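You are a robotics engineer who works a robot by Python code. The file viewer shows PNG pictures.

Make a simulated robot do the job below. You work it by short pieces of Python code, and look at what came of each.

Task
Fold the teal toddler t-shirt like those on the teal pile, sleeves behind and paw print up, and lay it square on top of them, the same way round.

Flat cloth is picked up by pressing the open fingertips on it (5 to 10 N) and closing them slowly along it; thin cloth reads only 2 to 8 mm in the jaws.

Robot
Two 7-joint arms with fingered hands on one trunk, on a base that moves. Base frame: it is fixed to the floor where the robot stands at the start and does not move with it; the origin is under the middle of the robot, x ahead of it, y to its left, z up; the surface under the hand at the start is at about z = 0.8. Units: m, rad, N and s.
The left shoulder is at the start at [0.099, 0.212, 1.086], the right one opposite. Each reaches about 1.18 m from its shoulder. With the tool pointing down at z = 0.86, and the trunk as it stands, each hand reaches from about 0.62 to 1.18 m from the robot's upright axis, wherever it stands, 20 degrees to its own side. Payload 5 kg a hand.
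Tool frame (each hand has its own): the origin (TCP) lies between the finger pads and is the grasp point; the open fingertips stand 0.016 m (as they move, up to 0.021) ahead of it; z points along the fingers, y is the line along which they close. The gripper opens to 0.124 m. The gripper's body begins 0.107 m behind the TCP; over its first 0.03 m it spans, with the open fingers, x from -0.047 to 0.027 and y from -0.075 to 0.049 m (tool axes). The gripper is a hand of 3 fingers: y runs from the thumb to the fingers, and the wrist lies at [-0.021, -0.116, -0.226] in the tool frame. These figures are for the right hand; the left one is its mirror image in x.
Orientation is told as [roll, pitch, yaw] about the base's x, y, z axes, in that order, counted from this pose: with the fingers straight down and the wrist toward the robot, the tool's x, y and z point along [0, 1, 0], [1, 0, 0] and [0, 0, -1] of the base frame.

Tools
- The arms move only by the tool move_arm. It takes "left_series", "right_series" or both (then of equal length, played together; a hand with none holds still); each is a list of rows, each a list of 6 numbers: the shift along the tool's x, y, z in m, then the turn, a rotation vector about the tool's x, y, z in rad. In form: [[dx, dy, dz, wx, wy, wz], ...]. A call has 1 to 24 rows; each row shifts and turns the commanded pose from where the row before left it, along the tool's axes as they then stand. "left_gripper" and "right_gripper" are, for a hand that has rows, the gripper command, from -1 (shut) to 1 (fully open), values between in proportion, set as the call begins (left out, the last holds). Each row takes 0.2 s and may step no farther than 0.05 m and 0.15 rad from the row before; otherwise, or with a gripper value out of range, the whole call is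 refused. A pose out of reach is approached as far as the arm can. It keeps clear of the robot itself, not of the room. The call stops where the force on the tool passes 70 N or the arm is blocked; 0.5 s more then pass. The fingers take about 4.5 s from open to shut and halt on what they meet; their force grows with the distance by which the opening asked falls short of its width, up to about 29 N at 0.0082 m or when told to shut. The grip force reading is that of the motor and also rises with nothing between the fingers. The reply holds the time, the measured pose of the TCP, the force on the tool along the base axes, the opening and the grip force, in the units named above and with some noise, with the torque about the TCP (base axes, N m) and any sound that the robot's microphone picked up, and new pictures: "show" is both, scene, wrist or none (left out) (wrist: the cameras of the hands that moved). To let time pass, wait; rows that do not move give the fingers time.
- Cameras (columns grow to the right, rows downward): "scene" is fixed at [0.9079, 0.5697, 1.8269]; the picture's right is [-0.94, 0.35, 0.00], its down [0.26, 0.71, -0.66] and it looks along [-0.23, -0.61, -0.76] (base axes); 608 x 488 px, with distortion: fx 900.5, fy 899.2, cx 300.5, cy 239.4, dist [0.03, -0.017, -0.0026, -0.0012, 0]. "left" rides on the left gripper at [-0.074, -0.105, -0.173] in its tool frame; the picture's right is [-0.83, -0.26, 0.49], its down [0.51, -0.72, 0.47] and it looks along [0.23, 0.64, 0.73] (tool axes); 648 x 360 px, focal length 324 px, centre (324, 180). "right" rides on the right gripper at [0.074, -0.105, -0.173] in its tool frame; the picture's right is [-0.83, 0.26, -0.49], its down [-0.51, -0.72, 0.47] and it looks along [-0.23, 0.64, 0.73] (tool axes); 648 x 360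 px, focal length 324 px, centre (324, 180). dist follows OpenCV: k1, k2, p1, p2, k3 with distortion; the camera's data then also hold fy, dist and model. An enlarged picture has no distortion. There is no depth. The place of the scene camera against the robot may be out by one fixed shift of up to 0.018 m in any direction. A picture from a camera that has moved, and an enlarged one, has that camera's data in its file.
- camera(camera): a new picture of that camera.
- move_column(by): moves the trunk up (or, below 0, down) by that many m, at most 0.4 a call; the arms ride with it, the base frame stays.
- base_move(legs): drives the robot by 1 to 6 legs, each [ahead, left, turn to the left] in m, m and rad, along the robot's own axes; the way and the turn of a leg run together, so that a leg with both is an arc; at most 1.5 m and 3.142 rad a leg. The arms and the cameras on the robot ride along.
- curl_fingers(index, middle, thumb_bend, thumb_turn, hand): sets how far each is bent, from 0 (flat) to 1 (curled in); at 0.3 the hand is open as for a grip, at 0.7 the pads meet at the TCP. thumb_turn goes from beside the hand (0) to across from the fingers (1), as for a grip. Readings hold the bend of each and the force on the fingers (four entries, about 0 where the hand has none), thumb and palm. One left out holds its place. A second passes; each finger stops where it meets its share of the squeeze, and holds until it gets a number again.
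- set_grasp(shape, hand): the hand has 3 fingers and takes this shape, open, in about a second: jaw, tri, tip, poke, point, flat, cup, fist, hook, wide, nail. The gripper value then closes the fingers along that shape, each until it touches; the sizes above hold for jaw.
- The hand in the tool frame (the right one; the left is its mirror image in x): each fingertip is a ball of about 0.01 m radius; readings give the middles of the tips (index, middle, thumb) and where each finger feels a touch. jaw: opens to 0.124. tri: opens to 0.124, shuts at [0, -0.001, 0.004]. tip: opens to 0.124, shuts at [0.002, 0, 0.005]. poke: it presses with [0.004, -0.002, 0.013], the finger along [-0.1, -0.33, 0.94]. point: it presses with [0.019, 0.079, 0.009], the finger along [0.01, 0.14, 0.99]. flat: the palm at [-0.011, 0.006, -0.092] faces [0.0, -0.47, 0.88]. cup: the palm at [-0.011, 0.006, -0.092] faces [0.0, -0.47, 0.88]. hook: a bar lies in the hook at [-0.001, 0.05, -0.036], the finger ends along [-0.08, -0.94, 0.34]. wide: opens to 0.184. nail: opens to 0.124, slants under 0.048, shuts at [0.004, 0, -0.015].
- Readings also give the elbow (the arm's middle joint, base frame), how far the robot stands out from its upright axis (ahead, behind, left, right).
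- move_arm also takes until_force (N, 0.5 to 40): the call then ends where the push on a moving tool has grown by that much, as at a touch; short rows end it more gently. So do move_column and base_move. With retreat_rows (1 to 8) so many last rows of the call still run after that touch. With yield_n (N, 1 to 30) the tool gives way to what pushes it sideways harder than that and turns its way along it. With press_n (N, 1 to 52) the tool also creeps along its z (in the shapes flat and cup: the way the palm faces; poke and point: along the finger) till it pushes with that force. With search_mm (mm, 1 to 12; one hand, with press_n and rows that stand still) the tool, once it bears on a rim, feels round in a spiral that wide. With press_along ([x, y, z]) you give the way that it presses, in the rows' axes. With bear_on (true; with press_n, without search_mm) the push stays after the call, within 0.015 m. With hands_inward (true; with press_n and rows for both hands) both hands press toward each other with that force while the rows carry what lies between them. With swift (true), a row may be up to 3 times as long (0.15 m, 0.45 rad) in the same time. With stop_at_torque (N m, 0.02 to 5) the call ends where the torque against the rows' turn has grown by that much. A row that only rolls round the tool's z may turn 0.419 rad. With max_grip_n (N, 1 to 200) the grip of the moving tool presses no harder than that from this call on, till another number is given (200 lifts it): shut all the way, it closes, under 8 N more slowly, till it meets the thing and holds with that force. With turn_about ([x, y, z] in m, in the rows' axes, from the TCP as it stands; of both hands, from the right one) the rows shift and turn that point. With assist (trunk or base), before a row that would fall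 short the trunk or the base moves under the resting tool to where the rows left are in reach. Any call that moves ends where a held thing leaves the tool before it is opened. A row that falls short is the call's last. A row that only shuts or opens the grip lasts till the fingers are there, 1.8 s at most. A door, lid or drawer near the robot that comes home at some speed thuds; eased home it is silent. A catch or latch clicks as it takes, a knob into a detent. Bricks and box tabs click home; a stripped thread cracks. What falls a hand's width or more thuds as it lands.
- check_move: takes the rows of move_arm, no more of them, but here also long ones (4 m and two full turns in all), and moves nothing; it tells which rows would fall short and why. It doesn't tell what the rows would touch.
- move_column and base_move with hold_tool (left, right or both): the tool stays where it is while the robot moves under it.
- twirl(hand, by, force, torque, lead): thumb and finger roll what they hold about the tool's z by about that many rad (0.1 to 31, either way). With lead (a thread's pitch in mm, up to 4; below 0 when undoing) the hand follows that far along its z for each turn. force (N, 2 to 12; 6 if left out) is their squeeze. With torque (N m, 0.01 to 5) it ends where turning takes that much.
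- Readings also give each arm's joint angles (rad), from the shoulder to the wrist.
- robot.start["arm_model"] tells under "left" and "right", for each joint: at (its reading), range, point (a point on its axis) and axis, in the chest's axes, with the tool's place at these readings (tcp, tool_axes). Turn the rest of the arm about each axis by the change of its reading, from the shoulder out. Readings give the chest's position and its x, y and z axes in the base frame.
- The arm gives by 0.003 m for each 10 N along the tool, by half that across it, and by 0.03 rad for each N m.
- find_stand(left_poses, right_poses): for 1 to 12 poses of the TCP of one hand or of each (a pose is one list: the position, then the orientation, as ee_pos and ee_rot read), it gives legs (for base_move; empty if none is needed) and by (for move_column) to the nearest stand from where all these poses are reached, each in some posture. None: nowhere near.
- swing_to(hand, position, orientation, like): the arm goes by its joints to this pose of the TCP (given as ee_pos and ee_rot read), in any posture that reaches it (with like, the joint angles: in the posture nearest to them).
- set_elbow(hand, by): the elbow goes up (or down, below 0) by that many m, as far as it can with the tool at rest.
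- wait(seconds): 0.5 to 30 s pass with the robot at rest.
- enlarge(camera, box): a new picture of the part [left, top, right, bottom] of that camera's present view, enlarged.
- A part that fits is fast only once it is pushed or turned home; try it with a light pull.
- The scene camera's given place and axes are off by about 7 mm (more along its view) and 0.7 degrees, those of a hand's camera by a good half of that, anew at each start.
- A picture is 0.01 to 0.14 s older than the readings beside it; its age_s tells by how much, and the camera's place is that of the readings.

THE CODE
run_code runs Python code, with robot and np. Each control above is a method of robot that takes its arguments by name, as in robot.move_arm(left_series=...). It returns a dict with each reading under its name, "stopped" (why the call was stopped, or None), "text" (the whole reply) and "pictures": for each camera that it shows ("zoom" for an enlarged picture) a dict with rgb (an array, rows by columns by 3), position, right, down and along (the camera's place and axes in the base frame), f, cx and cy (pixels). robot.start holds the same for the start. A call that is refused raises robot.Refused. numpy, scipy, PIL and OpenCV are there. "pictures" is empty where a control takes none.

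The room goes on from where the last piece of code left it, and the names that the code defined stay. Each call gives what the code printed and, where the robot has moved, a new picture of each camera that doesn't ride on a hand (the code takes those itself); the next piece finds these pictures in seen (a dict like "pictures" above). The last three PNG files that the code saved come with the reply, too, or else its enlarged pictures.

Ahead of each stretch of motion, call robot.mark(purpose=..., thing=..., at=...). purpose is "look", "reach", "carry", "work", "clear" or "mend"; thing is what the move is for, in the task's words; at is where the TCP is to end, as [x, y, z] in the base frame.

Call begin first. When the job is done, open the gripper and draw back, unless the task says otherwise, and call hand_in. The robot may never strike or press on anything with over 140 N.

Request:
begin()

```text
The code runs in /workdir/runs/start0.
clock: 0.0
left_ee_pos: [0.6792, 0.2195, 1.0509]
left_ee_rot: [0.004, -0.003, 0.003]
left_ft_force: [0.0, 0.0, 0.0]
left_moment: [0.0, 0.0, 0.0]
left_grip_width: 0.1239
left_gripper_force: 0.0
left_shape: jaw
left_bend: [0.3, 0.3, 0.3, 0.97]
left_finger forces: [0.1, 0.0, 0.1, 0.1, 0.0, 0.0]
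left_fingertips: [[-0.0082, 0.0709, 0.0047], [0.016, 0.0714, 0.0053], [0.0, -0.0722, 0.002]]
left_joint angles: [2.112, 0.993, -0.995, 2.15, 1.21, -1.717, 1.019]
left_elbow: [0.386, 0.5959, 1.079]
right_ee_pos: [0.6171, -0.3022, 1.1184]
right_ee_rot: [0.005, -0.007, 0.004]
right_ft_force: [0.0, 0.0, 0.0]
right_moment: [0.0, 0.0, 0.0]
right_grip_width: 0.1237
right_gripper_force: 0.0
right_shape: jaw
right_bend: [0.3, 0.3, 0.3, 0.97]
right_finger forces: [0.0, 0.0, 0.0, 0.0, 0.1, 0.0]
right_fingertips: [[0.0093, 0.0708, 0.0042], [-0.017, 0.0724, 0.0047], [-0.0005, -0.0715, 0.002]]
right_joint angles: [2.285, 1.21, -1.007, 2.182, -1.71, 1.695, -2.234]
right_elbow: [0.294, -0.6493, 1.1211]
trunk travel left (down, up): [-0.274, 0.289]
robot x, y, heading: [0.0034, -0.0004, -0.004]
stands out: [0.77, 0.3, 0.68, 0.74]
chest position: [0.083, 0.0001, 1.0976]
chest axes: [[0.8071, 0.0, -0.5905], [0.0, 1.0, 0.0], [0.5905, 0.0, 0.8071]]
at 0 s; pictures: scene
```

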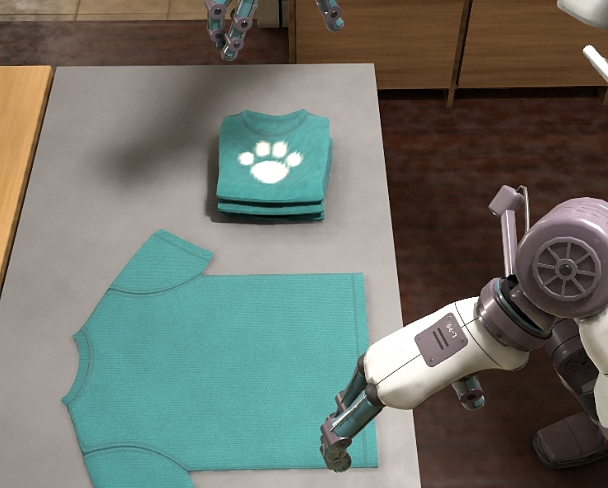

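```python
from PIL import Image
import json
print(robot.start.keys())
for c in ['scene','left','right']:
    r=robot.camera(camera=c)
    p=r['pictures'][c]
    print(c,{k:(np.round(v,4).tolist() if k!='rgb' else v.shape) for k,v in p.items() if not isinstance(v,str)})
    Image.fromarray(p['rgb']).resize((p['rgb'].shape[1]*2,p['rgb'].shape[0]*2),Image.LANCZOS).save(f'{c}0.png')
    globals()['P0_'+c]=p
print(robot.start['arm_model'])
```

```text
dict_keys(['stopped', 'text', 'clock', 'left_ee_pos', 'left_ee_rot', 'left_ft_force', 'left_moment', 'left_grip_width', 'left_gripper_force', 'left_shape', 'left_bend', 'left_finger forces', 'left_fingertips', 'left_joint angles', 'left_elbow', 'right_ee_pos', 'right_ee_rot', 'right_ft_force', 'right_moment', 'right_grip_width', 'right_gripper_force', 'right_shape', 'right_bend', 'right_finger forces', 'right_fingertips', 'right_joint angles', 'right_elbow', 'trunk travel left (down, up)', 'robot x, y, heading', 'stands out', 'chest position', 'chest axes', 'pictures', 'arm_model'])
scene {'position': [0.9079, 0.5697, 1.8269], 'right': [-0.9374, 0.3483, 0.0], 'down': [0.2632, 0.7083, -0.655], 'along': [-0.2281, -0.614, -0.7556], 'f': 900.5, 'cx': 300.5, 'cy': 239.4, 'fy': 899.2, 'dist': [0.03, -0.017, -0.0026, -0.0012, 0.0], 'age_s': 0.068, 'rgb': (488, 608, 3)}
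left {'position': [0.5736, 0.1453, 1.2244], 'right': [-0.2557, -0.8303, -0.4952], 'down': [-0.7219, 0.5047, -0.4735], 'along': [0.643, 0.2364, -0.7284], 'f': 323.9, 'cx': 324.0, 'cy': 180.0, 'age_s': 0.036, 'rgb': (360, 648, 3)}
right {'position': [0.5114, -0.2301, 1.2924], 'right': [0.2625, -0.8305, 0.4913], 'down': [-0.7153, -0.5093, -0.4786], 'along': [0.6476, -0.2257, -0.7277], 'f': 323.9, 'cx': 324.0, 'cy': 180.0, 'age_s': 0.023, 'rgb': (360, 648, 3)}
{'left': {'at': [2.11237, 0.99257, -0.99554, 2.15059, 1.20986, -1.71723, 1.01875], 'range': [[-1.15192, 2.96706], [-0.40143, 2.56563], [-2.56563, 2.56563], [0.03491, 2.51327], [-2.86234, 2.86234], [-2.00713, 2.00713], [-3.00197, 3.00197]], 'point': [[0.02, 0.1279, 0.0], [0.02, 0.2117, 0.0], [0.0872, 0.3319, 0.0404], [0.2556, 0.5959, 0.1645], [0.2778, 0.493, 0.2654], [0.2815, 0.24, 0.4272], [0.3342, 0.2402, 0.4114]], 'axis': [[0.0, -1.0, 0.0], [-0.5155, 0.0, 0.8569], [-0.4684, -0.8374, -0.2818], [0.8229, -0.2974, -0.4841], [-0.0124, 0.8425, -0.5386], [-0.2408, -0.5253, -0.8161], [-0.9583, -0.0045, 0.2857]], 'slides': [False, False, False, False, False, False, False], 'tcp': [0.5086, 0.2197, 0.3143], 'tool_axes': [[-0.0047, 1.0, 0.0002], [0.8049, 0.0036, 0.5934], [0.5934, 0.003, -0.8049]]}, 'right': {'at': [2.28481, 1.20986, -1.00618, 2.18184, -1.71112, 1.69524, -2.23472], 'range': [[-1.15192, 2.96706], [-0.40143, 2.56563], [-2.56563, 2.56563], [0.03491, 2.51327], [-2.86234, 2.86234], [-2.00713, 2.00713], [-3.00197, 3.00197]], 'point': [[0.02, -0.128, 0.0], [0.02, -0.2117, 0.0], [0.0583, -0.346, 0.0332], [0.1565, -0.6486, 0.1437], [0.1764, -0.5596, 0.2575], [0.1911, -0.325, 0.4444], [0.2439, -0.3247, 0.4289]], 'axis': [[0.0, -1.0, 0.0], [0.6549, 0.0, -0.7557], [0.2669, -0.9356, 0.2313], [-0.9316, -0.1889, 0.3106], [0.0491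, 0.7811, 0.6225], [-0.2264, 0.6157, -0.7547], [0.9592, 0.0061, -0.2827]], 'slides': [False, False, False, False, False, False, False], 'tcp': [0.4184, -0.3022, 0.3323], 'tool_axes': [[-0.0061, 1.0, 0.0011], [0.8031, 0.0042, 0.5959], [0.5959, 0.0045, -0.8031]]}}
at 0 s; pictures: scene0.png, left0.png, right0.png
```

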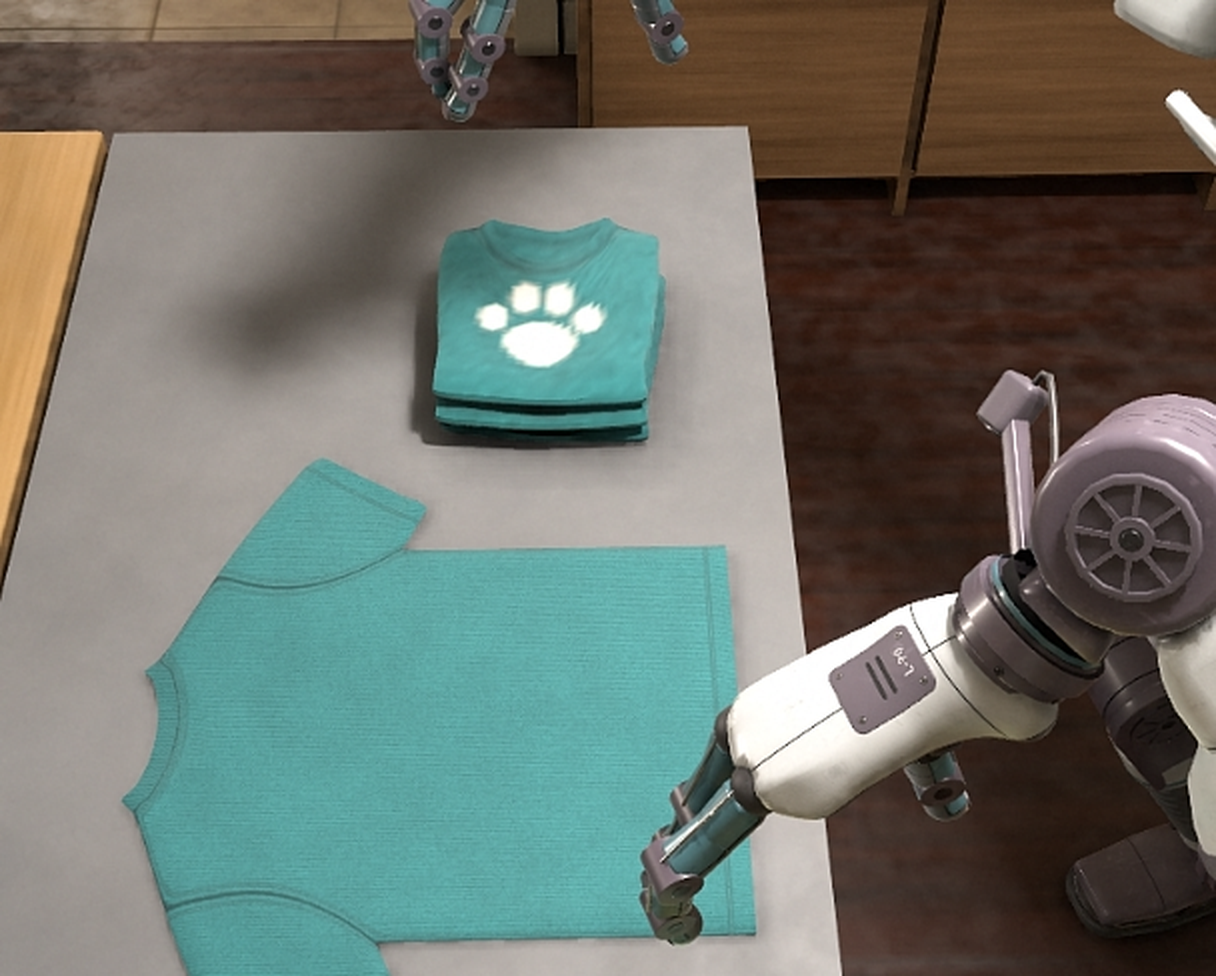

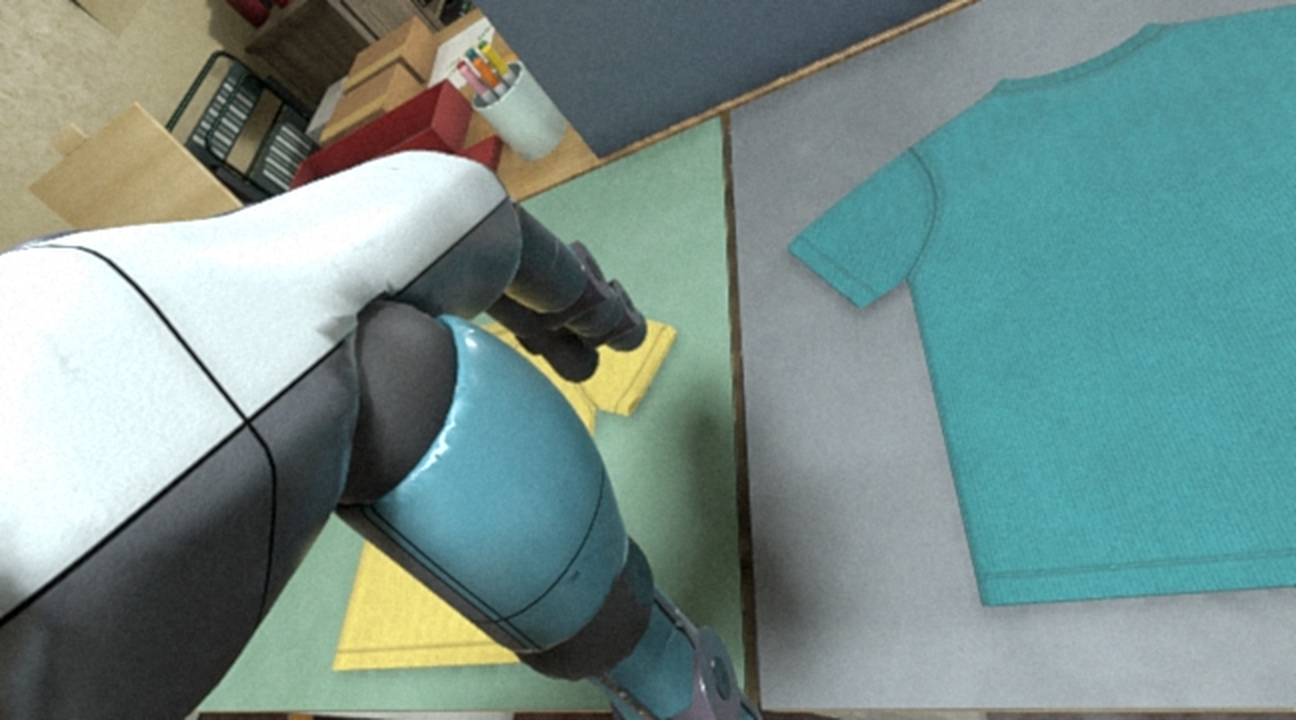

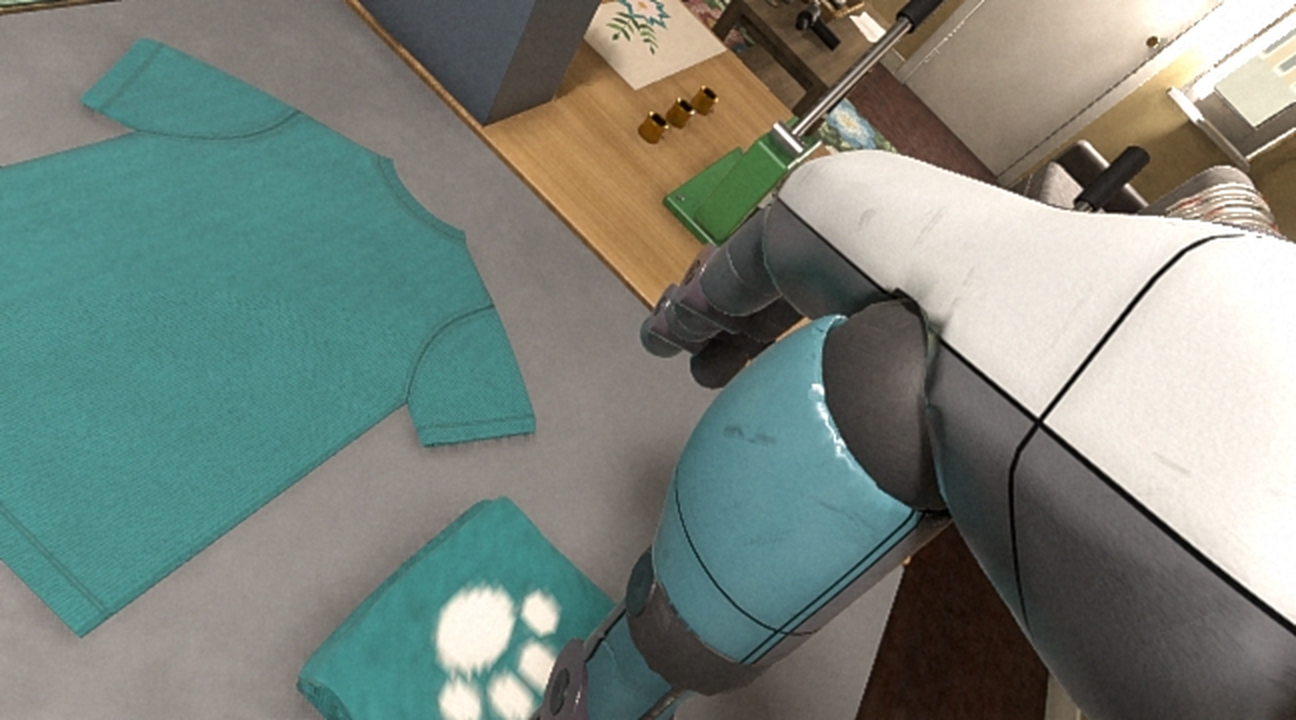

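```python
import cv2
from PIL import ImageDraw
def proj(p,X):
    X=np.asarray(X,float)
    d=X-np.array(p['position'])
    x=d@np.array(p['right']); y=d@np.array(p['down']); z=d@np.array(p['along'])
    x=x/z;y=y/z
    if p.get('dist') is not None:
        k1,k2,p1,p2,k3=p['dist']; r2=x*x+y*y
        rad=1+k1*r2+k2*r2*r2+k3*r2**3
        x,y=x*rad+2*p1*x*y+p2*(r2+2*x*x), y*rad+p1*(r2+2*y*y)+2*p2*x*y
    u=p['f']*x+p['cx']; v=p.get('fy',p['f'])*y+p['cy']
    return np.stack([np.where(z>0,u,-1e4),np.where(z>0,v,-1e4)],-1)
def ray(p,u,v):
    K=np.array([[p['f'],0,p['cx']],[0,p.get('fy',p['f']),p['cy']],[0,0,1]])
    d=np.array(p['dist'],float) if p.get('dist') is not None else None
    x,y=cv2.undistortPoints(np.array([[[u,v]]],float),K,d)[0,0]
    return np.array(p['right'])*x+np.array(p['down'])*y+np.array(p['along'])
def back(p,u,v,z=0.8):
    r=ray(p,u,v);o=np.array(p['position'])
    return o+r*(z-o[2])/r[2]
def tri(obs):
    A=np.zeros((3,3));b=np.zeros(3)
    for p,u,v in obs:
        r=ray(p,u,v);r/=np.linalg.norm(r);M=np.eye(3)-np.outer(r,r)
        A+=M;b+=M@np.array(p['position'])
    X=np.linalg.solve(A,b)
    return X,[np.round(proj(p,X)-[u,v],1).tolist() for p,u,v in obs]
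def top(p,z=0.8,xr=(0.35,1.2),yr=(-0.65,0.45),s=1000,name=None,grid=True):
    xs=xr[1]-(np.arange(int((xr[1]-xr[0])*s))+.5)/s; ys=yr[1]-(np.arange(int((yr[1]-yr[0])*s))+.5)/s
    X,Y=np.meshgrid(xs,ys,indexing='ij')
    uv=proj(p,np.stack([X,Y,np.full_like(X,z)],-1)).astype(np.float32)
    im=cv2.remap(p['rgb'],uv[...,0],uv[...,1],cv2.INTER_CUBIC)
    I=Image.fromarray(im)
    if grid:
        D=ImageDraw.Draw(I,'RGBA')
        for x in np.arange(np.ceil(xr[0]*20)/20,xr[1],0.05):
            D.line([(0,(xr[1]-x)*s),(I.width,(xr[1]-x)*s)],fill=(255,255,0,70)); D.text((2,(xr[1]-x)*s),f'{x:.2f}',fill=(255,0,0,255))
        for y in np.arange(np.ceil(yr[0]*20)/20,yr[1],0.05):
            D.line([((yr[1]-y)*s,0),((yr[1]-y)*s,I.height)],fill=(255,255,0,70)); D.text(((yr[1]-y)*s+2,2),f'{y:.2f}',fill=(255,0,0,255))
    if name: I.save(name)
    return I
for c in ['scene','left','right']:
    top(globals()['P0_'+c],name=f'top_{c}.png')
```

```text
at 0 s; pictures: top_scene.png, top_left.png, top_right.png
```

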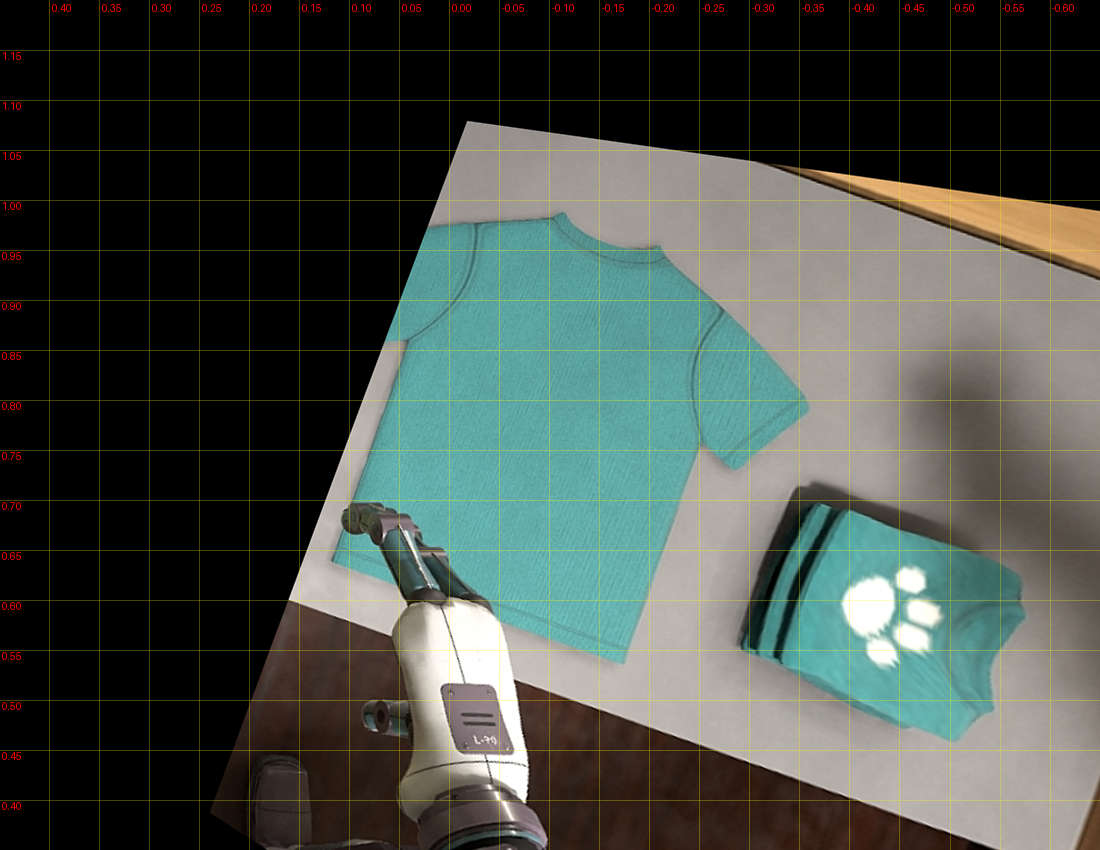

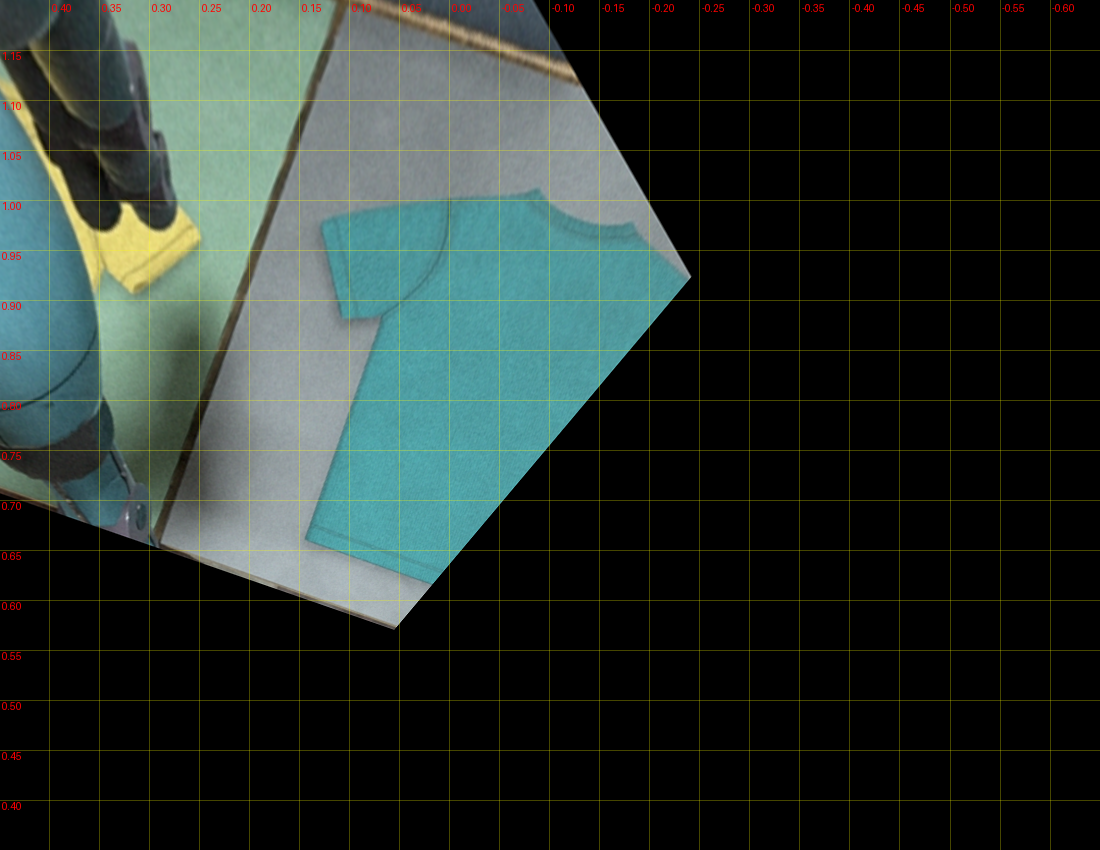

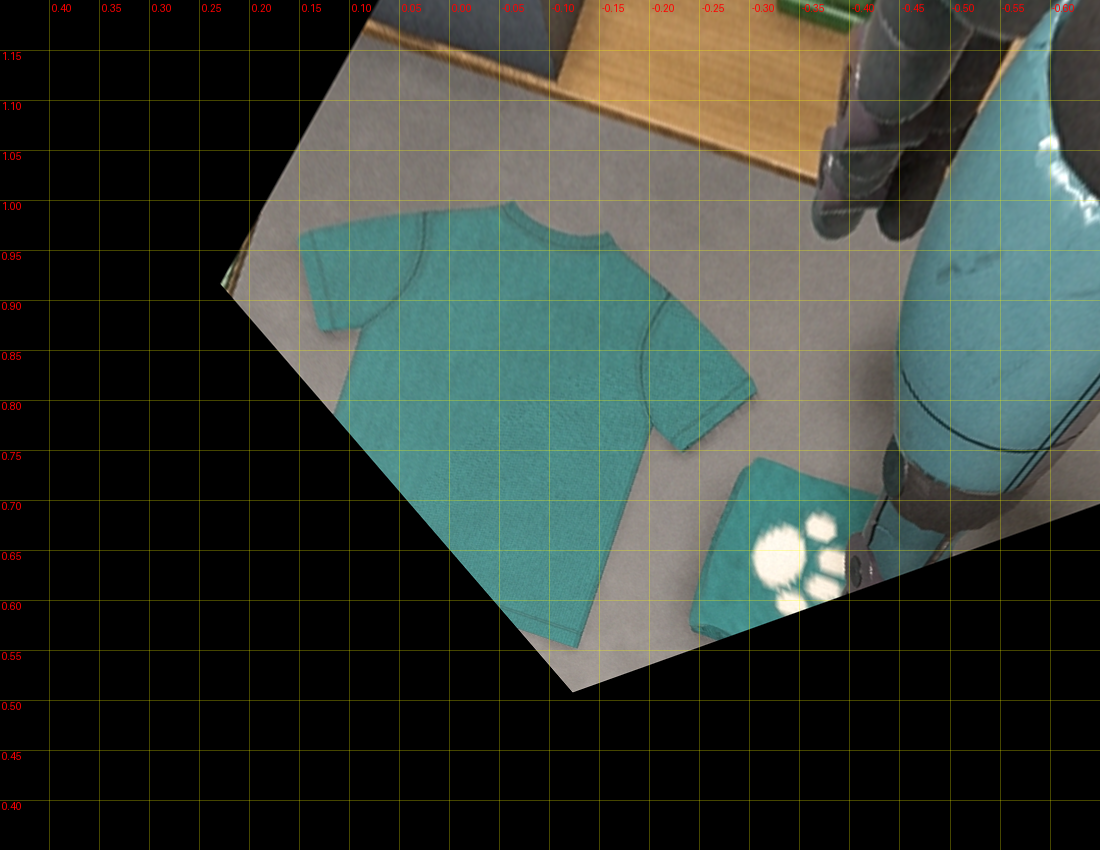

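```python
Z1=robot.enlarge(camera='scene',box=[195,95,355,235])['pictures']['zoom']
Z2=robot.enlarge(camera='right',box=[135,235,325,360])['pictures']['zoom']
print(Z1['rgb'].shape,Z2['rgb'].shape)
```

```text
(486, 608, 3) (360, 648, 3)
at 0 s; pictures: 005_zoom.png, 006_zoom.png
```

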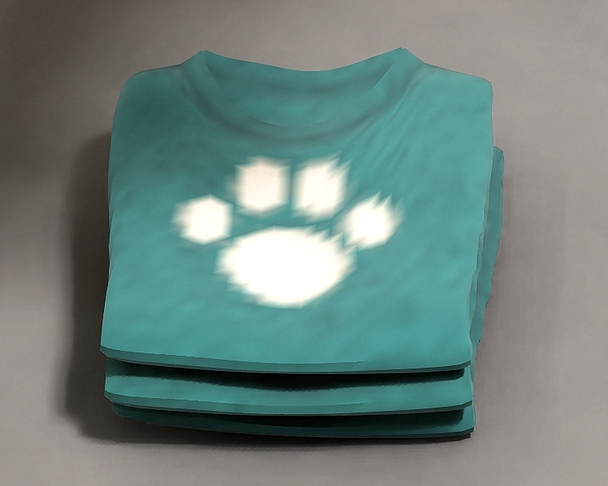

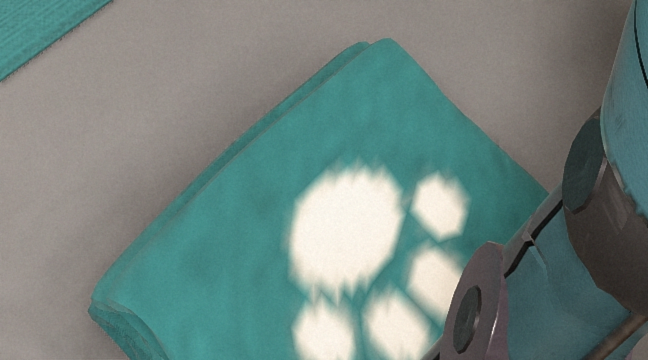

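```python
def tealmask(rgb):
    r,g,b=[rgb[...,i].astype(float) for i in range(3)]
    return ((g+b)/2-r)/(g+b+r+30)*3
def crops(p,pts,name,h=14,k=8):
    ims=[]
    for n,(u,v) in pts.items():
        M=np.array([[k,0,-(u-h)*k],[0,k,-(v-h)*k]],float)
        im=cv2.warpAffine(p['rgb'],M,(2*h*k,2*h*k),flags=cv2.INTER_CUBIC)
        cv2.drawMarker(im,(h*k,h*k),(255,0,0),cv2.MARKER_CROSS,10,1); cv2.putText(im,n,(3,14),0,0.5,(255,255,0),1)
        ims.append(im)
    while len(ims)%5: ims.append(np.zeros_like(ims[0]))
    Image.fromarray(np.vstack([np.hstack(ims[i:i+5]) for i in range(0,len(ims),5)])).save(name)
LS={'hemL':(377.5,467),'hemR':(362,272.5),'pitR':(202.5,274.5),'slRb':(213.5,252.5),'slRt':(160.5,228.5),'shR':(108,288),'colR':(72.5,335.5),'colL':(61,400.5),'shL':(82.5,454.5),'pitL':(187.5,471)}
LL={'hemL':(491,302),'pitL':(453,140),'slLb':(431.5,154),'slLt':(393.5,124),'shL':(455,73),'colL':(500.5,39.5),'colR':(574.5,11.5)}
LR={'hemR':(40.5,318),'pitR':(203.5,202),'slRb':(211.5,223),'slRt':(267.5,216),'shR':(246.5,152.5),'colR':(232,115.5),'colL':(195.5,79),'shL':(150,55.5),'slLt':(72,18.5),'slLb':(40,50),'pitL':(67,65.5)}
crops(P0_scene,LS,'a.png');crops(P0_left,LL,'b.png');crops(P0_right,LR,'c.png')
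```

```text
at 0 s; pictures: a.png, b.png, c.png
```

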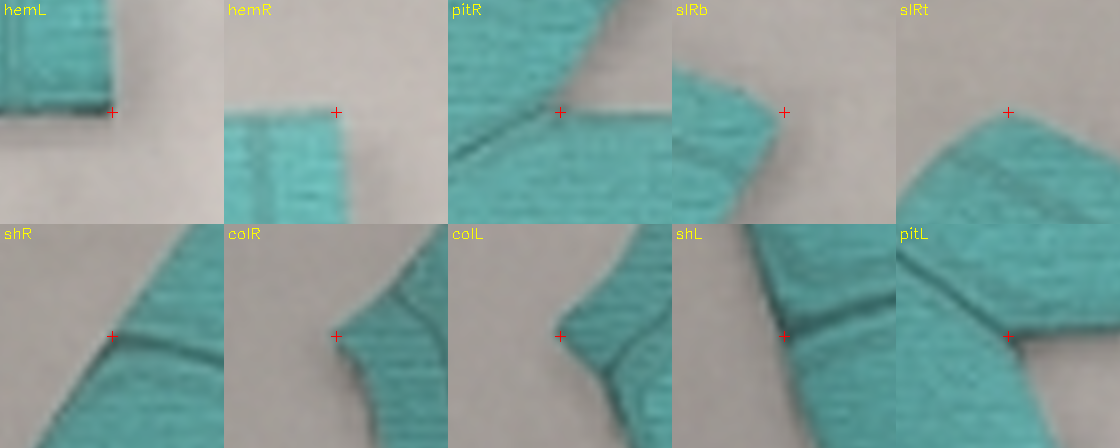

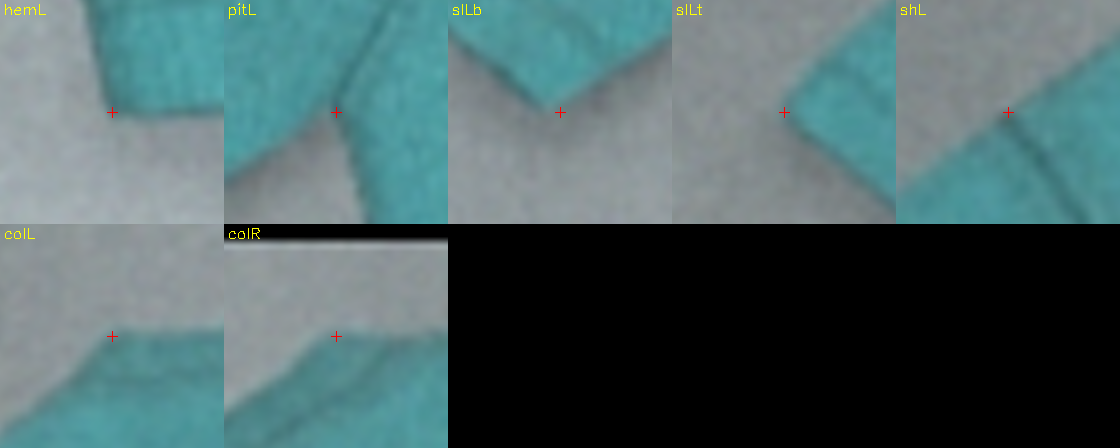

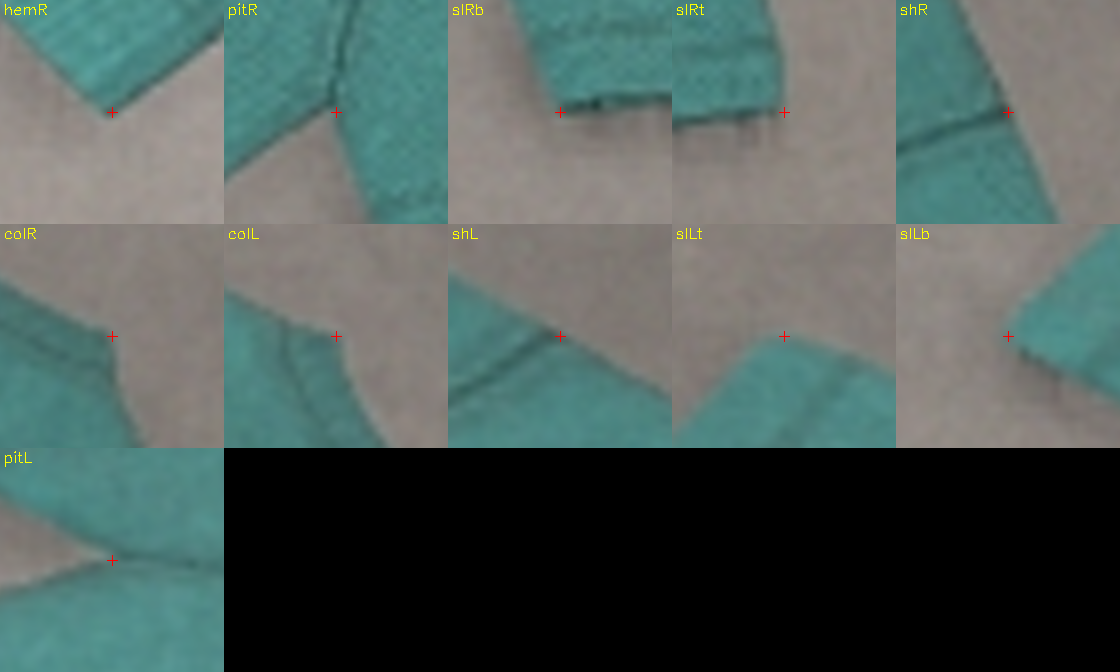

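```python
from scipy.optimize import least_squares
from scipy.spatial.transform import Rotation as Rot
LS.update(hemR=(362.5,272.5),slRb=(213.3,253),colL=(60.5,400),pitL=(188,471.3),pitR=(202.5,274.7))
LL.update(hemL=(490.5,302.5),slLb=(431,154),colL=(500.3,38.8),colR=(574,11.2),shL=(454.7,73))
LR.update(hemR=(40.2,318.2),pitR=(203.1,201),slRt=(267.3,216),shL=(149,55),slLt=(71,18.2),slLb=(39.7,50.3),pitL=(67,65))
def adj(p,d):
    q=dict(p);R=Rot.from_rotvec(d[3:6]).as_matrix()
    q['position']=np.array(p['position'])+d[:3]
    for k in ['right','down','along']: q[k]=R@np.array(p[k])
    return q
names=sorted(set(LS)|set(LL)|set(LR))
cams=[(P0_scene,LS,0.012,0.01),(P0_left,LL,0.004,0.006),(P0_right,LR,0.004,0.006)]
# fingertip observations in scene
def res(x):
    z=x[0];r=[]
    for i,(p,L,sp,sr) in enumerate(cams):
        d=x[1+6*i:7+6*i];q=adj(p,d)
        r+=list(d[:3]/sp)+list(d[3:]/sr)
        for n,uv in L.items():
            j=names.index(n);r+=list((proj(q,[x[19+2*j],x[20+2*j],z])-uv)/0.6)
    return np.array(r)
x0=np.zeros(19+2*len(names));x0[0]=0.81
for j,n in enumerate(names):
    for p,L,_,_ in cams:
        if n in L: x0[19+2*j:21+2*j]=back(p,*L[n],0.81)[:2]
s=least_squares(res,x0);x=s.x
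cov=np.linalg.inv(s.jac.T@s.jac)
print('z',x[0],np.sqrt(cov[0,0]),'cost',s.cost);print(x[1:19].reshape(3,6).round(4))
LM={n:x[19+2*j:21+2*j] for j,n in enumerate(names)}
for n in names: print(n,LM[n].round(4))
dS=x[1:7].copy();ZT=x[0]
S0=adj(P0_scene,dS);L0=adj(P0_left,x[7:13]);R0=adj(P0_right,x[13:19])
# check by fingertips
def Rtool(rpy): return Rot.from_euler('xyz',rpy).as_matrix()@np.array([[0,1,0],[1,0,0],[0,0,-1.]]).T
for h in ['left','right']:
    R=Rtool(robot.start[h+'_ee_rot'])
    T=np.array(robot.start[h+'_fingertips'])@R.T+robot.start[h+'_ee_pos']
    print(h,proj(S0,T).round(1).tolist(),proj(P0_scene,T).round(1).tolist())
hm=(LM['hemL']+LM['hemR'])/2; cm=(LM['colL']+LM['colR'])/2
ax=(cm-hm)/np.linalg.norm(cm-hm); print(np.degrees(np.arctan2(ax[1],ax[0])),hm,cm)
lf=np.array([-ax[1],ax[0]])
for n in names: print(n,np.round([(LM[n]-hm)@ax,(LM[n]-hm)@lf],4))
```

```text
z 0.8164982742591511 0.006457465575185874 cost 14.522300151099522
[[ 0.0025  0.0043 -0.0122  0.0103 -0.0018  0.0054]
 [-0.002   0.0011  0.0012  0.0001  0.0032  0.0057]
 [ 0.0017 -0.0016  0.0001 -0.003  -0.0057 -0.0094]]
colL [ 0.9927 -0.0751]
colR [ 0.9603 -0.167 ]
hemL [0.6542 0.1468]
hemR [ 0.5562 -0.134 ]
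pitL [0.8681 0.0737]
pitR [ 0.7702 -0.2086]
shL [0.9814 0.0095]
shR [ 0.8992 -0.2281]
slLb [0.8653 0.1113]
slLt [0.9568 0.1331]
slRb [ 0.7445 -0.2386]
slRt [ 0.8033 -0.3112]
left [[326.8, 448.5], [335.9, 471.5], [468.5, 407.9]] [[325.1, 469.1], [334.2, 492.2], [465.8, 427.4]]
right [[227.4, 55.8], [219.9, 43.9], [332.2, 26.1]] [[224.5, 76.3], [217.0, 64.4], [328.3, 46.1]]
-18.9464826333581 [0.60519122 0.00643402] [ 0.97649017 -0.12102665]
colL [0.393  0.0487]
colR [ 0.3922 -0.0487]
hemL [0.0007 0.1487]
hemR [-0.0007 -0.1487]
pitL [0.2269 0.149 ]
pitR [ 0.2259 -0.1498]
shL [0.3548 0.125 ]
shR [ 0.3543 -0.1264]
slLb [0.212  0.1837]
slLt [0.2914 0.234 ]
slRb [ 0.2113 -0.1865]
slRt [ 0.2906 -0.2361]
at 0 s; pictures: none, as the robot has not moved
```

```python
def adjz(z,d): return adj(z,d)
Z1a=adj(Z1,dS);Z2a=adj(Z2,x[13:19])
print({k:v for k,v in Z1.items() if k!='rgb'})
def blobs(p):
    m=(p['rgb'].min(-1)>205).astype(np.uint8)
    n,l,st,c=cv2.connectedComponentsWithStats(m)
    return [(c[i].round(1).tolist(),int(st[i,4])) for i in range(1,n) if st[i,4]>300]
print(blobs(Z1));print(blobs(Z2))
ZA=robot.enlarge(camera='scene',box=[300,370,500,488])['pictures']['zoom']
ZB=robot.enlarge(camera='scene',box=[190,0,360,80])['pictures']['zoom']
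for Z,h,n in [(ZA,'left','a.png'),(ZB,'right','b.png')]:
    R=Rtool(robot.start[h+'_ee_rot'])
    T=np.array(robot.start[h+'_fingertips'])@R.T+robot.start[h+'_ee_pos']
    q=adj(Z,dS);im=Z['rgb'].copy()
    for t,uv in zip(T,proj(q,T)):
        rr=q['f']*0.01/((t-q['position'])@q['along'])
        cv2.circle(im,tuple(int(round(a)) for a in uv),int(rr),(255,0,0),1);print(h,uv.round(1),rr)
    Image.fromarray(im).resize((im.shape[1]*2,im.shape[0]*2),Image.LANCZOS).save(n)
```

```text
{'position': array([0.9079, 0.5697, 1.8269]), 'right': array([-0.9374,  0.3483,  0.    ]), 'down': array([ 0.2632,  0.7083, -0.655 ]), 'along': array([-0.2281, -0.614 , -0.7556]), 'f': 3130.5, 'cx': 392.5, 'cy': 501.5, 'age_s': 0.068}
[([319.4, 189.3], 1646), ([261.4, 188.1], 1430), ([206.2, 220.3], 1430), ([368.8, 223.4], 1550), ([285.2, 265.0], 6785)]
[([345.0, 228.1], 8637), ([437.5, 207.2], 1415), ([430.9, 276.7], 1061), ([396.4, 329.7], 1770), ([324.5, 336.6], 1940)]
left [ 81.7 360.2] 32.5393029373388
left [109.2 430.2] 33.10628770580277
left [512.3 236.6] 31.581853265037555
right [133.8 242.3] 29.08754544819744
right [107.  200.1] 28.672582620750106
right [508.3 136.3] 28.143618486132553
at 0 s; pictures: a.png, b.png
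```

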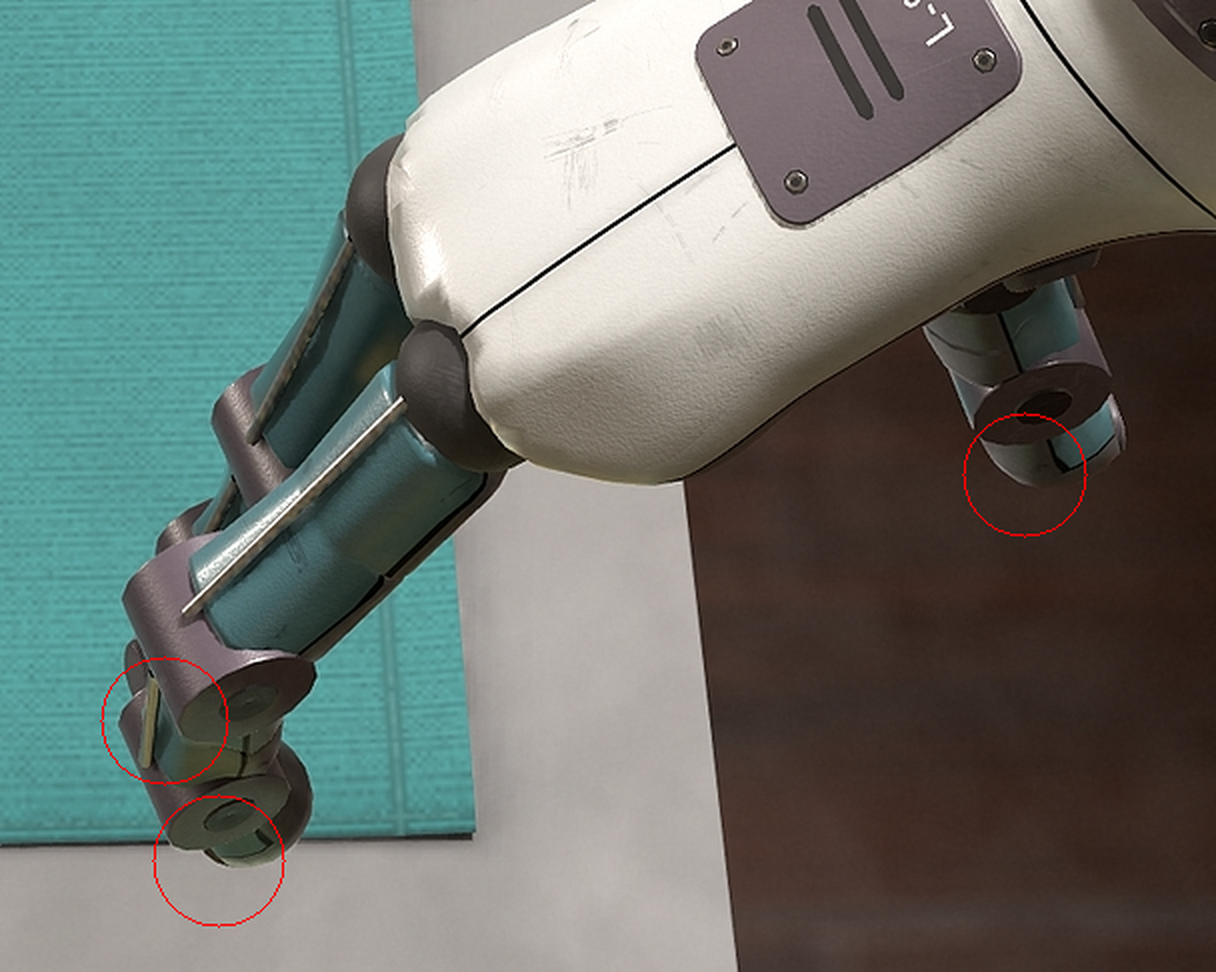

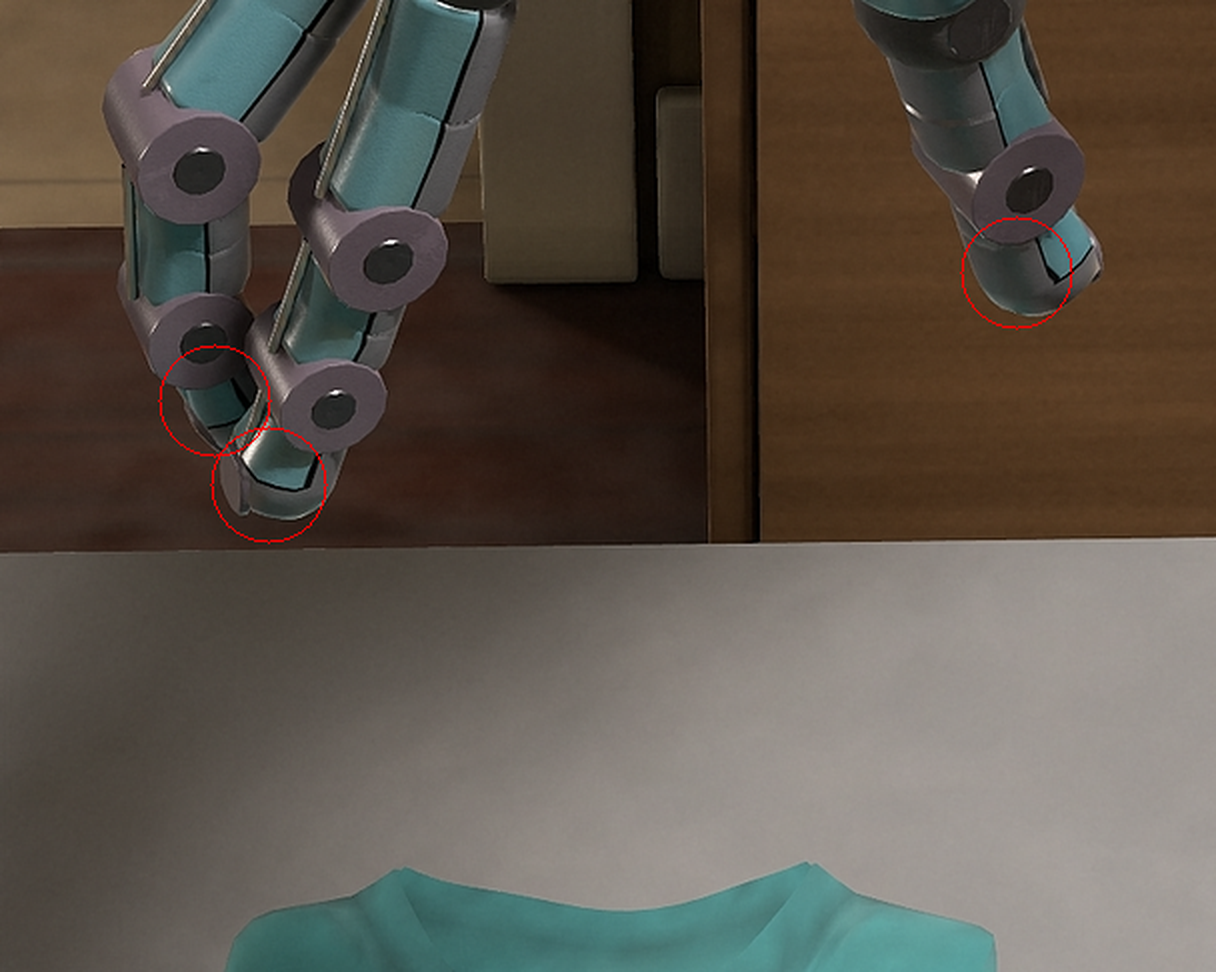

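```python
def tips(r,h): return np.array(r[h+'_fingertips'])@Rtool(r[h+'_ee_rot']).T+r[h+'_ee_pos']
TL=tips(robot.start,'left');TR=tips(robot.start,'right')
fo=[(ZA,TL[2],(522,213),0),(ZA,TL[1],(122,402),0),(ZB,TR[2],(515,131),1),(ZB,TR[0],(138,232),1)]
paw=[((285.2,265.0),(345,228.1)),((206.2,220.3),(437.5,207.2))]
N=len(x0)
def res2(x):
    r=list(res(x[:N]))
    off=x[N:N+6].reshape(2,3)
    r+=list(off.ravel()/0.003)
    for Z,T,uv,i in fo: r+=list((proj(adj(Z,x[1:7]),T+off[i])-uv)/5)
    for k,(a,b) in enumerate(paw):
        X=x[N+6+3*k:N+9+3*k]
        r+=list((proj(adj(Z1,x[1:7]),X)-a)/3)+list((proj(adj(Z2,x[13:19]),X)-b)/3)
    return np.array(r)
s=least_squares(res2,np.r_[x,np.zeros(6),[0.62,-0.33,0.86,0.65,-0.37,0.86]]);x2=s.x
cov=np.linalg.inv(s.jac.T@s.jac)
print('z',x2[0],np.sqrt(cov[0,0]),'cost',s.cost);print(x2[1:19].reshape(3,6).round(4));print(x2[N:].reshape(-1,3).round(4))
LM={n:x2[19+2*j:21+2*j] for j,n in enumerate(names)}
dS=x2[1:7].copy();dL=x2[7:13].copy();dR=x2[13:19].copy();ZT=x2[0]
hm=(LM['hemL']+LM['hemR'])/2; cm=(LM['colL']+LM['colR'])/2
ax=(cm-hm)/np.linalg.norm(cm-hm); TH=np.arctan2(ax[1],ax[0]);print(np.degrees(TH),hm,cm)
lf=np.array([-ax[1],ax[0]])
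def toS(p): p=np.asarray(p);return np.array([(p[:2]-hm)@ax,(p[:2]-hm)@lf])
def W(a,b,z): return np.r_[hm+a*ax+b*lf,z]
for n in names: print(n,LM[n].round(4),toS(LM[n]).round(4))
zp=x2[N+8]
Z1a=adj(Z1,dS)
for n,uv in dict(foldFar=(100,347),foldNear=(472,362),shFar=(128,76),shNear=(492,82),colFar=(203,51),colNear=(403,48),midFar=(108,200),midNear=(488,200),colmid=(305,71),paw=(285,265),toes=(290,188)).items():
    X=back(Z1a,*uv,zp);print(n,X.round(3),toS(X).round(3))
for n,uv in dict(b1=(112,418),b2=(472,437),b3=(503,150)).items():
    X=back(Z1a,*uv,ZT);print(n,X.round(3),toS(X).round(3))
for n,uv in dict(c1=(388,39),c2=(91,303)).items():
    X=back(adj(Z2,dR),*uv,zp);print(n,X.round(3),toS(X).round(3))
S0=adj(P0_scene,dS)
for uv in [(373,63),(417,487),(56,66),(0,300)]: print('table',toS(back(S0,*uv,ZT)).round(3))
for uv in [(379,354),(365,57)]: print('table',toS(back(adj(P0_left,dL),*uv,ZT)).round(3))
print('robot',toS([0,0]))
def topS(p,z=None,ar=(-0.1,0.5),br=(-0.62,0.32),s=1300,name=None,grid=True):
    z=ZT if z is None else z
    A,B=np.meshgrid(ar[1]-(np.arange(int((ar[1]-ar[0])*s))+.5)/s,br[1]-(np.arange(int((br[1]-br[0])*s))+.5)/s,indexing='ij')
    XY=hm+A[...,None]*ax+B[...,None]*lf
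    uv=proj(p,np.concatenate([XY,np.full(A.shape+(1,),z)],-1)).astype(np.float32)
    I=Image.fromarray(cv2.remap(p['rgb'],uv[...,0],uv[...,1],cv2.INTER_CUBIC))
    if grid:
        D=ImageDraw.Draw(I,'RGBA')
        for a in np.arange(np.ceil(ar[0]*20)/20,ar[1],0.05):
            D.line([(0,(ar[1]-a)*s),(I.width,(ar[1]-a)*s)],fill=(255,255,0,70)); D.text((2,(ar[1]-a)*s),f'{a:.2f}',fill=(255,0,0,255))
        for b in np.arange(np.ceil(br[0]*20)/20,br[1],0.05):
            D.line([((br[1]-b)*s,0),((br[1]-b)*s,I.height)],fill=(255,255,0,70)); D.text(((br[1]-b)*s+2,2),f'{b:.2f}',fill=(255,0,0,255))
    if name: I.save(name)
    return I
topS(S0,name='a.png');topS(Z1a,z=zp,ar=(-0.02,0.26),br=(-0.52,-0.2),s=2500,name='b.png');
```

```text
z 0.8110021385621439 0.004706257135435854 cost 16.5837726010552
[[ 0.0078  0.0104 -0.0107  0.0098 -0.0012  0.0047]
 [-0.0005  0.003  -0.0003  0.0017  0.0037  0.0059]
 [ 0.0033 -0.0021 -0.001  -0.0031 -0.0045 -0.0093]]
[[-2.200e-03 -1.100e-03  1.200e-03]
 [ 2.000e-04  0.000e+00  2.000e-04]
 [ 6.311e-01 -3.227e-01  8.599e-01]
 [ 6.552e-01 -3.583e-01  8.618e-01]]
-18.95399558397676 [0.60703141 0.0078836 ] [ 0.98116511 -0.12060503]
colL [ 0.9975 -0.0743] [0.396  0.0491]
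colR [ 0.9648 -0.1669] [ 0.3952 -0.0491]
hemL [0.6564 0.1494] [0.0007 0.1499]
hemR [ 0.5576 -0.1336] [-0.0007 -0.1499]
pitL [0.8721 0.0757] [0.2287 0.1502]
pitR [ 0.7733 -0.2088] [ 0.2277 -0.151 ]
shL [0.9862 0.0109] [0.3576 0.126 ]
shR [ 0.9033 -0.2286] [ 0.357  -0.1274]
slLb [0.8693 0.1137] [0.2137 0.1852]
slLt [0.9615 0.1356] [0.2938 0.2359]
slRb [ 0.7474 -0.2391] [ 0.213 -0.188]
slRt [ 0.8067 -0.3124] [ 0.2928 -0.2381]
foldFar [ 0.72  -0.304  0.86 ] [ 0.208 -0.258]
foldNear [ 0.577 -0.243  0.86 ] [ 0.053 -0.247]
shFar [ 0.66  -0.461  0.86 ] [ 0.202 -0.427]
shNear [ 0.506 -0.401  0.86 ] [ 0.037 -0.42 ]
colFar [ 0.623 -0.466  0.86 ] [ 0.169 -0.443]
colNear [ 0.536 -0.437  0.86 ] [ 0.077 -0.443]
midFar [ 0.691 -0.387  0.86 ] [ 0.208 -0.346]
midNear [ 0.535 -0.331  0.86 ] [ 0.042 -0.343]
colmid [ 0.583 -0.437  0.86 ] [ 0.122 -0.429]
paw [ 0.632 -0.323  0.86 ] [ 0.131 -0.305]
toes [ 0.614 -0.367  0.86 ] [ 0.129 -0.352]
b1 [ 0.717 -0.307  0.811] [ 0.206 -0.262]
b2 [ 0.575 -0.244  0.811] [ 0.052 -0.249]
b3 [ 0.497 -0.406  0.811] [ 0.031 -0.427]
c1 [ 0.718 -0.304  0.86 ] [ 0.207 -0.259]
c2 [ 0.57  -0.244  0.86 ] [ 0.047 -0.251]
table [-0.049 -0.617]
table [-0.044  0.176]
table [ 0.504 -0.617]
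table [ 0.503 -0.11 ]
table [-0.049  0.283]
table [0.495 0.28 ]
robot [-0.57155731 -0.20462533]
at 0 s; pictures: a.png, b.png
```

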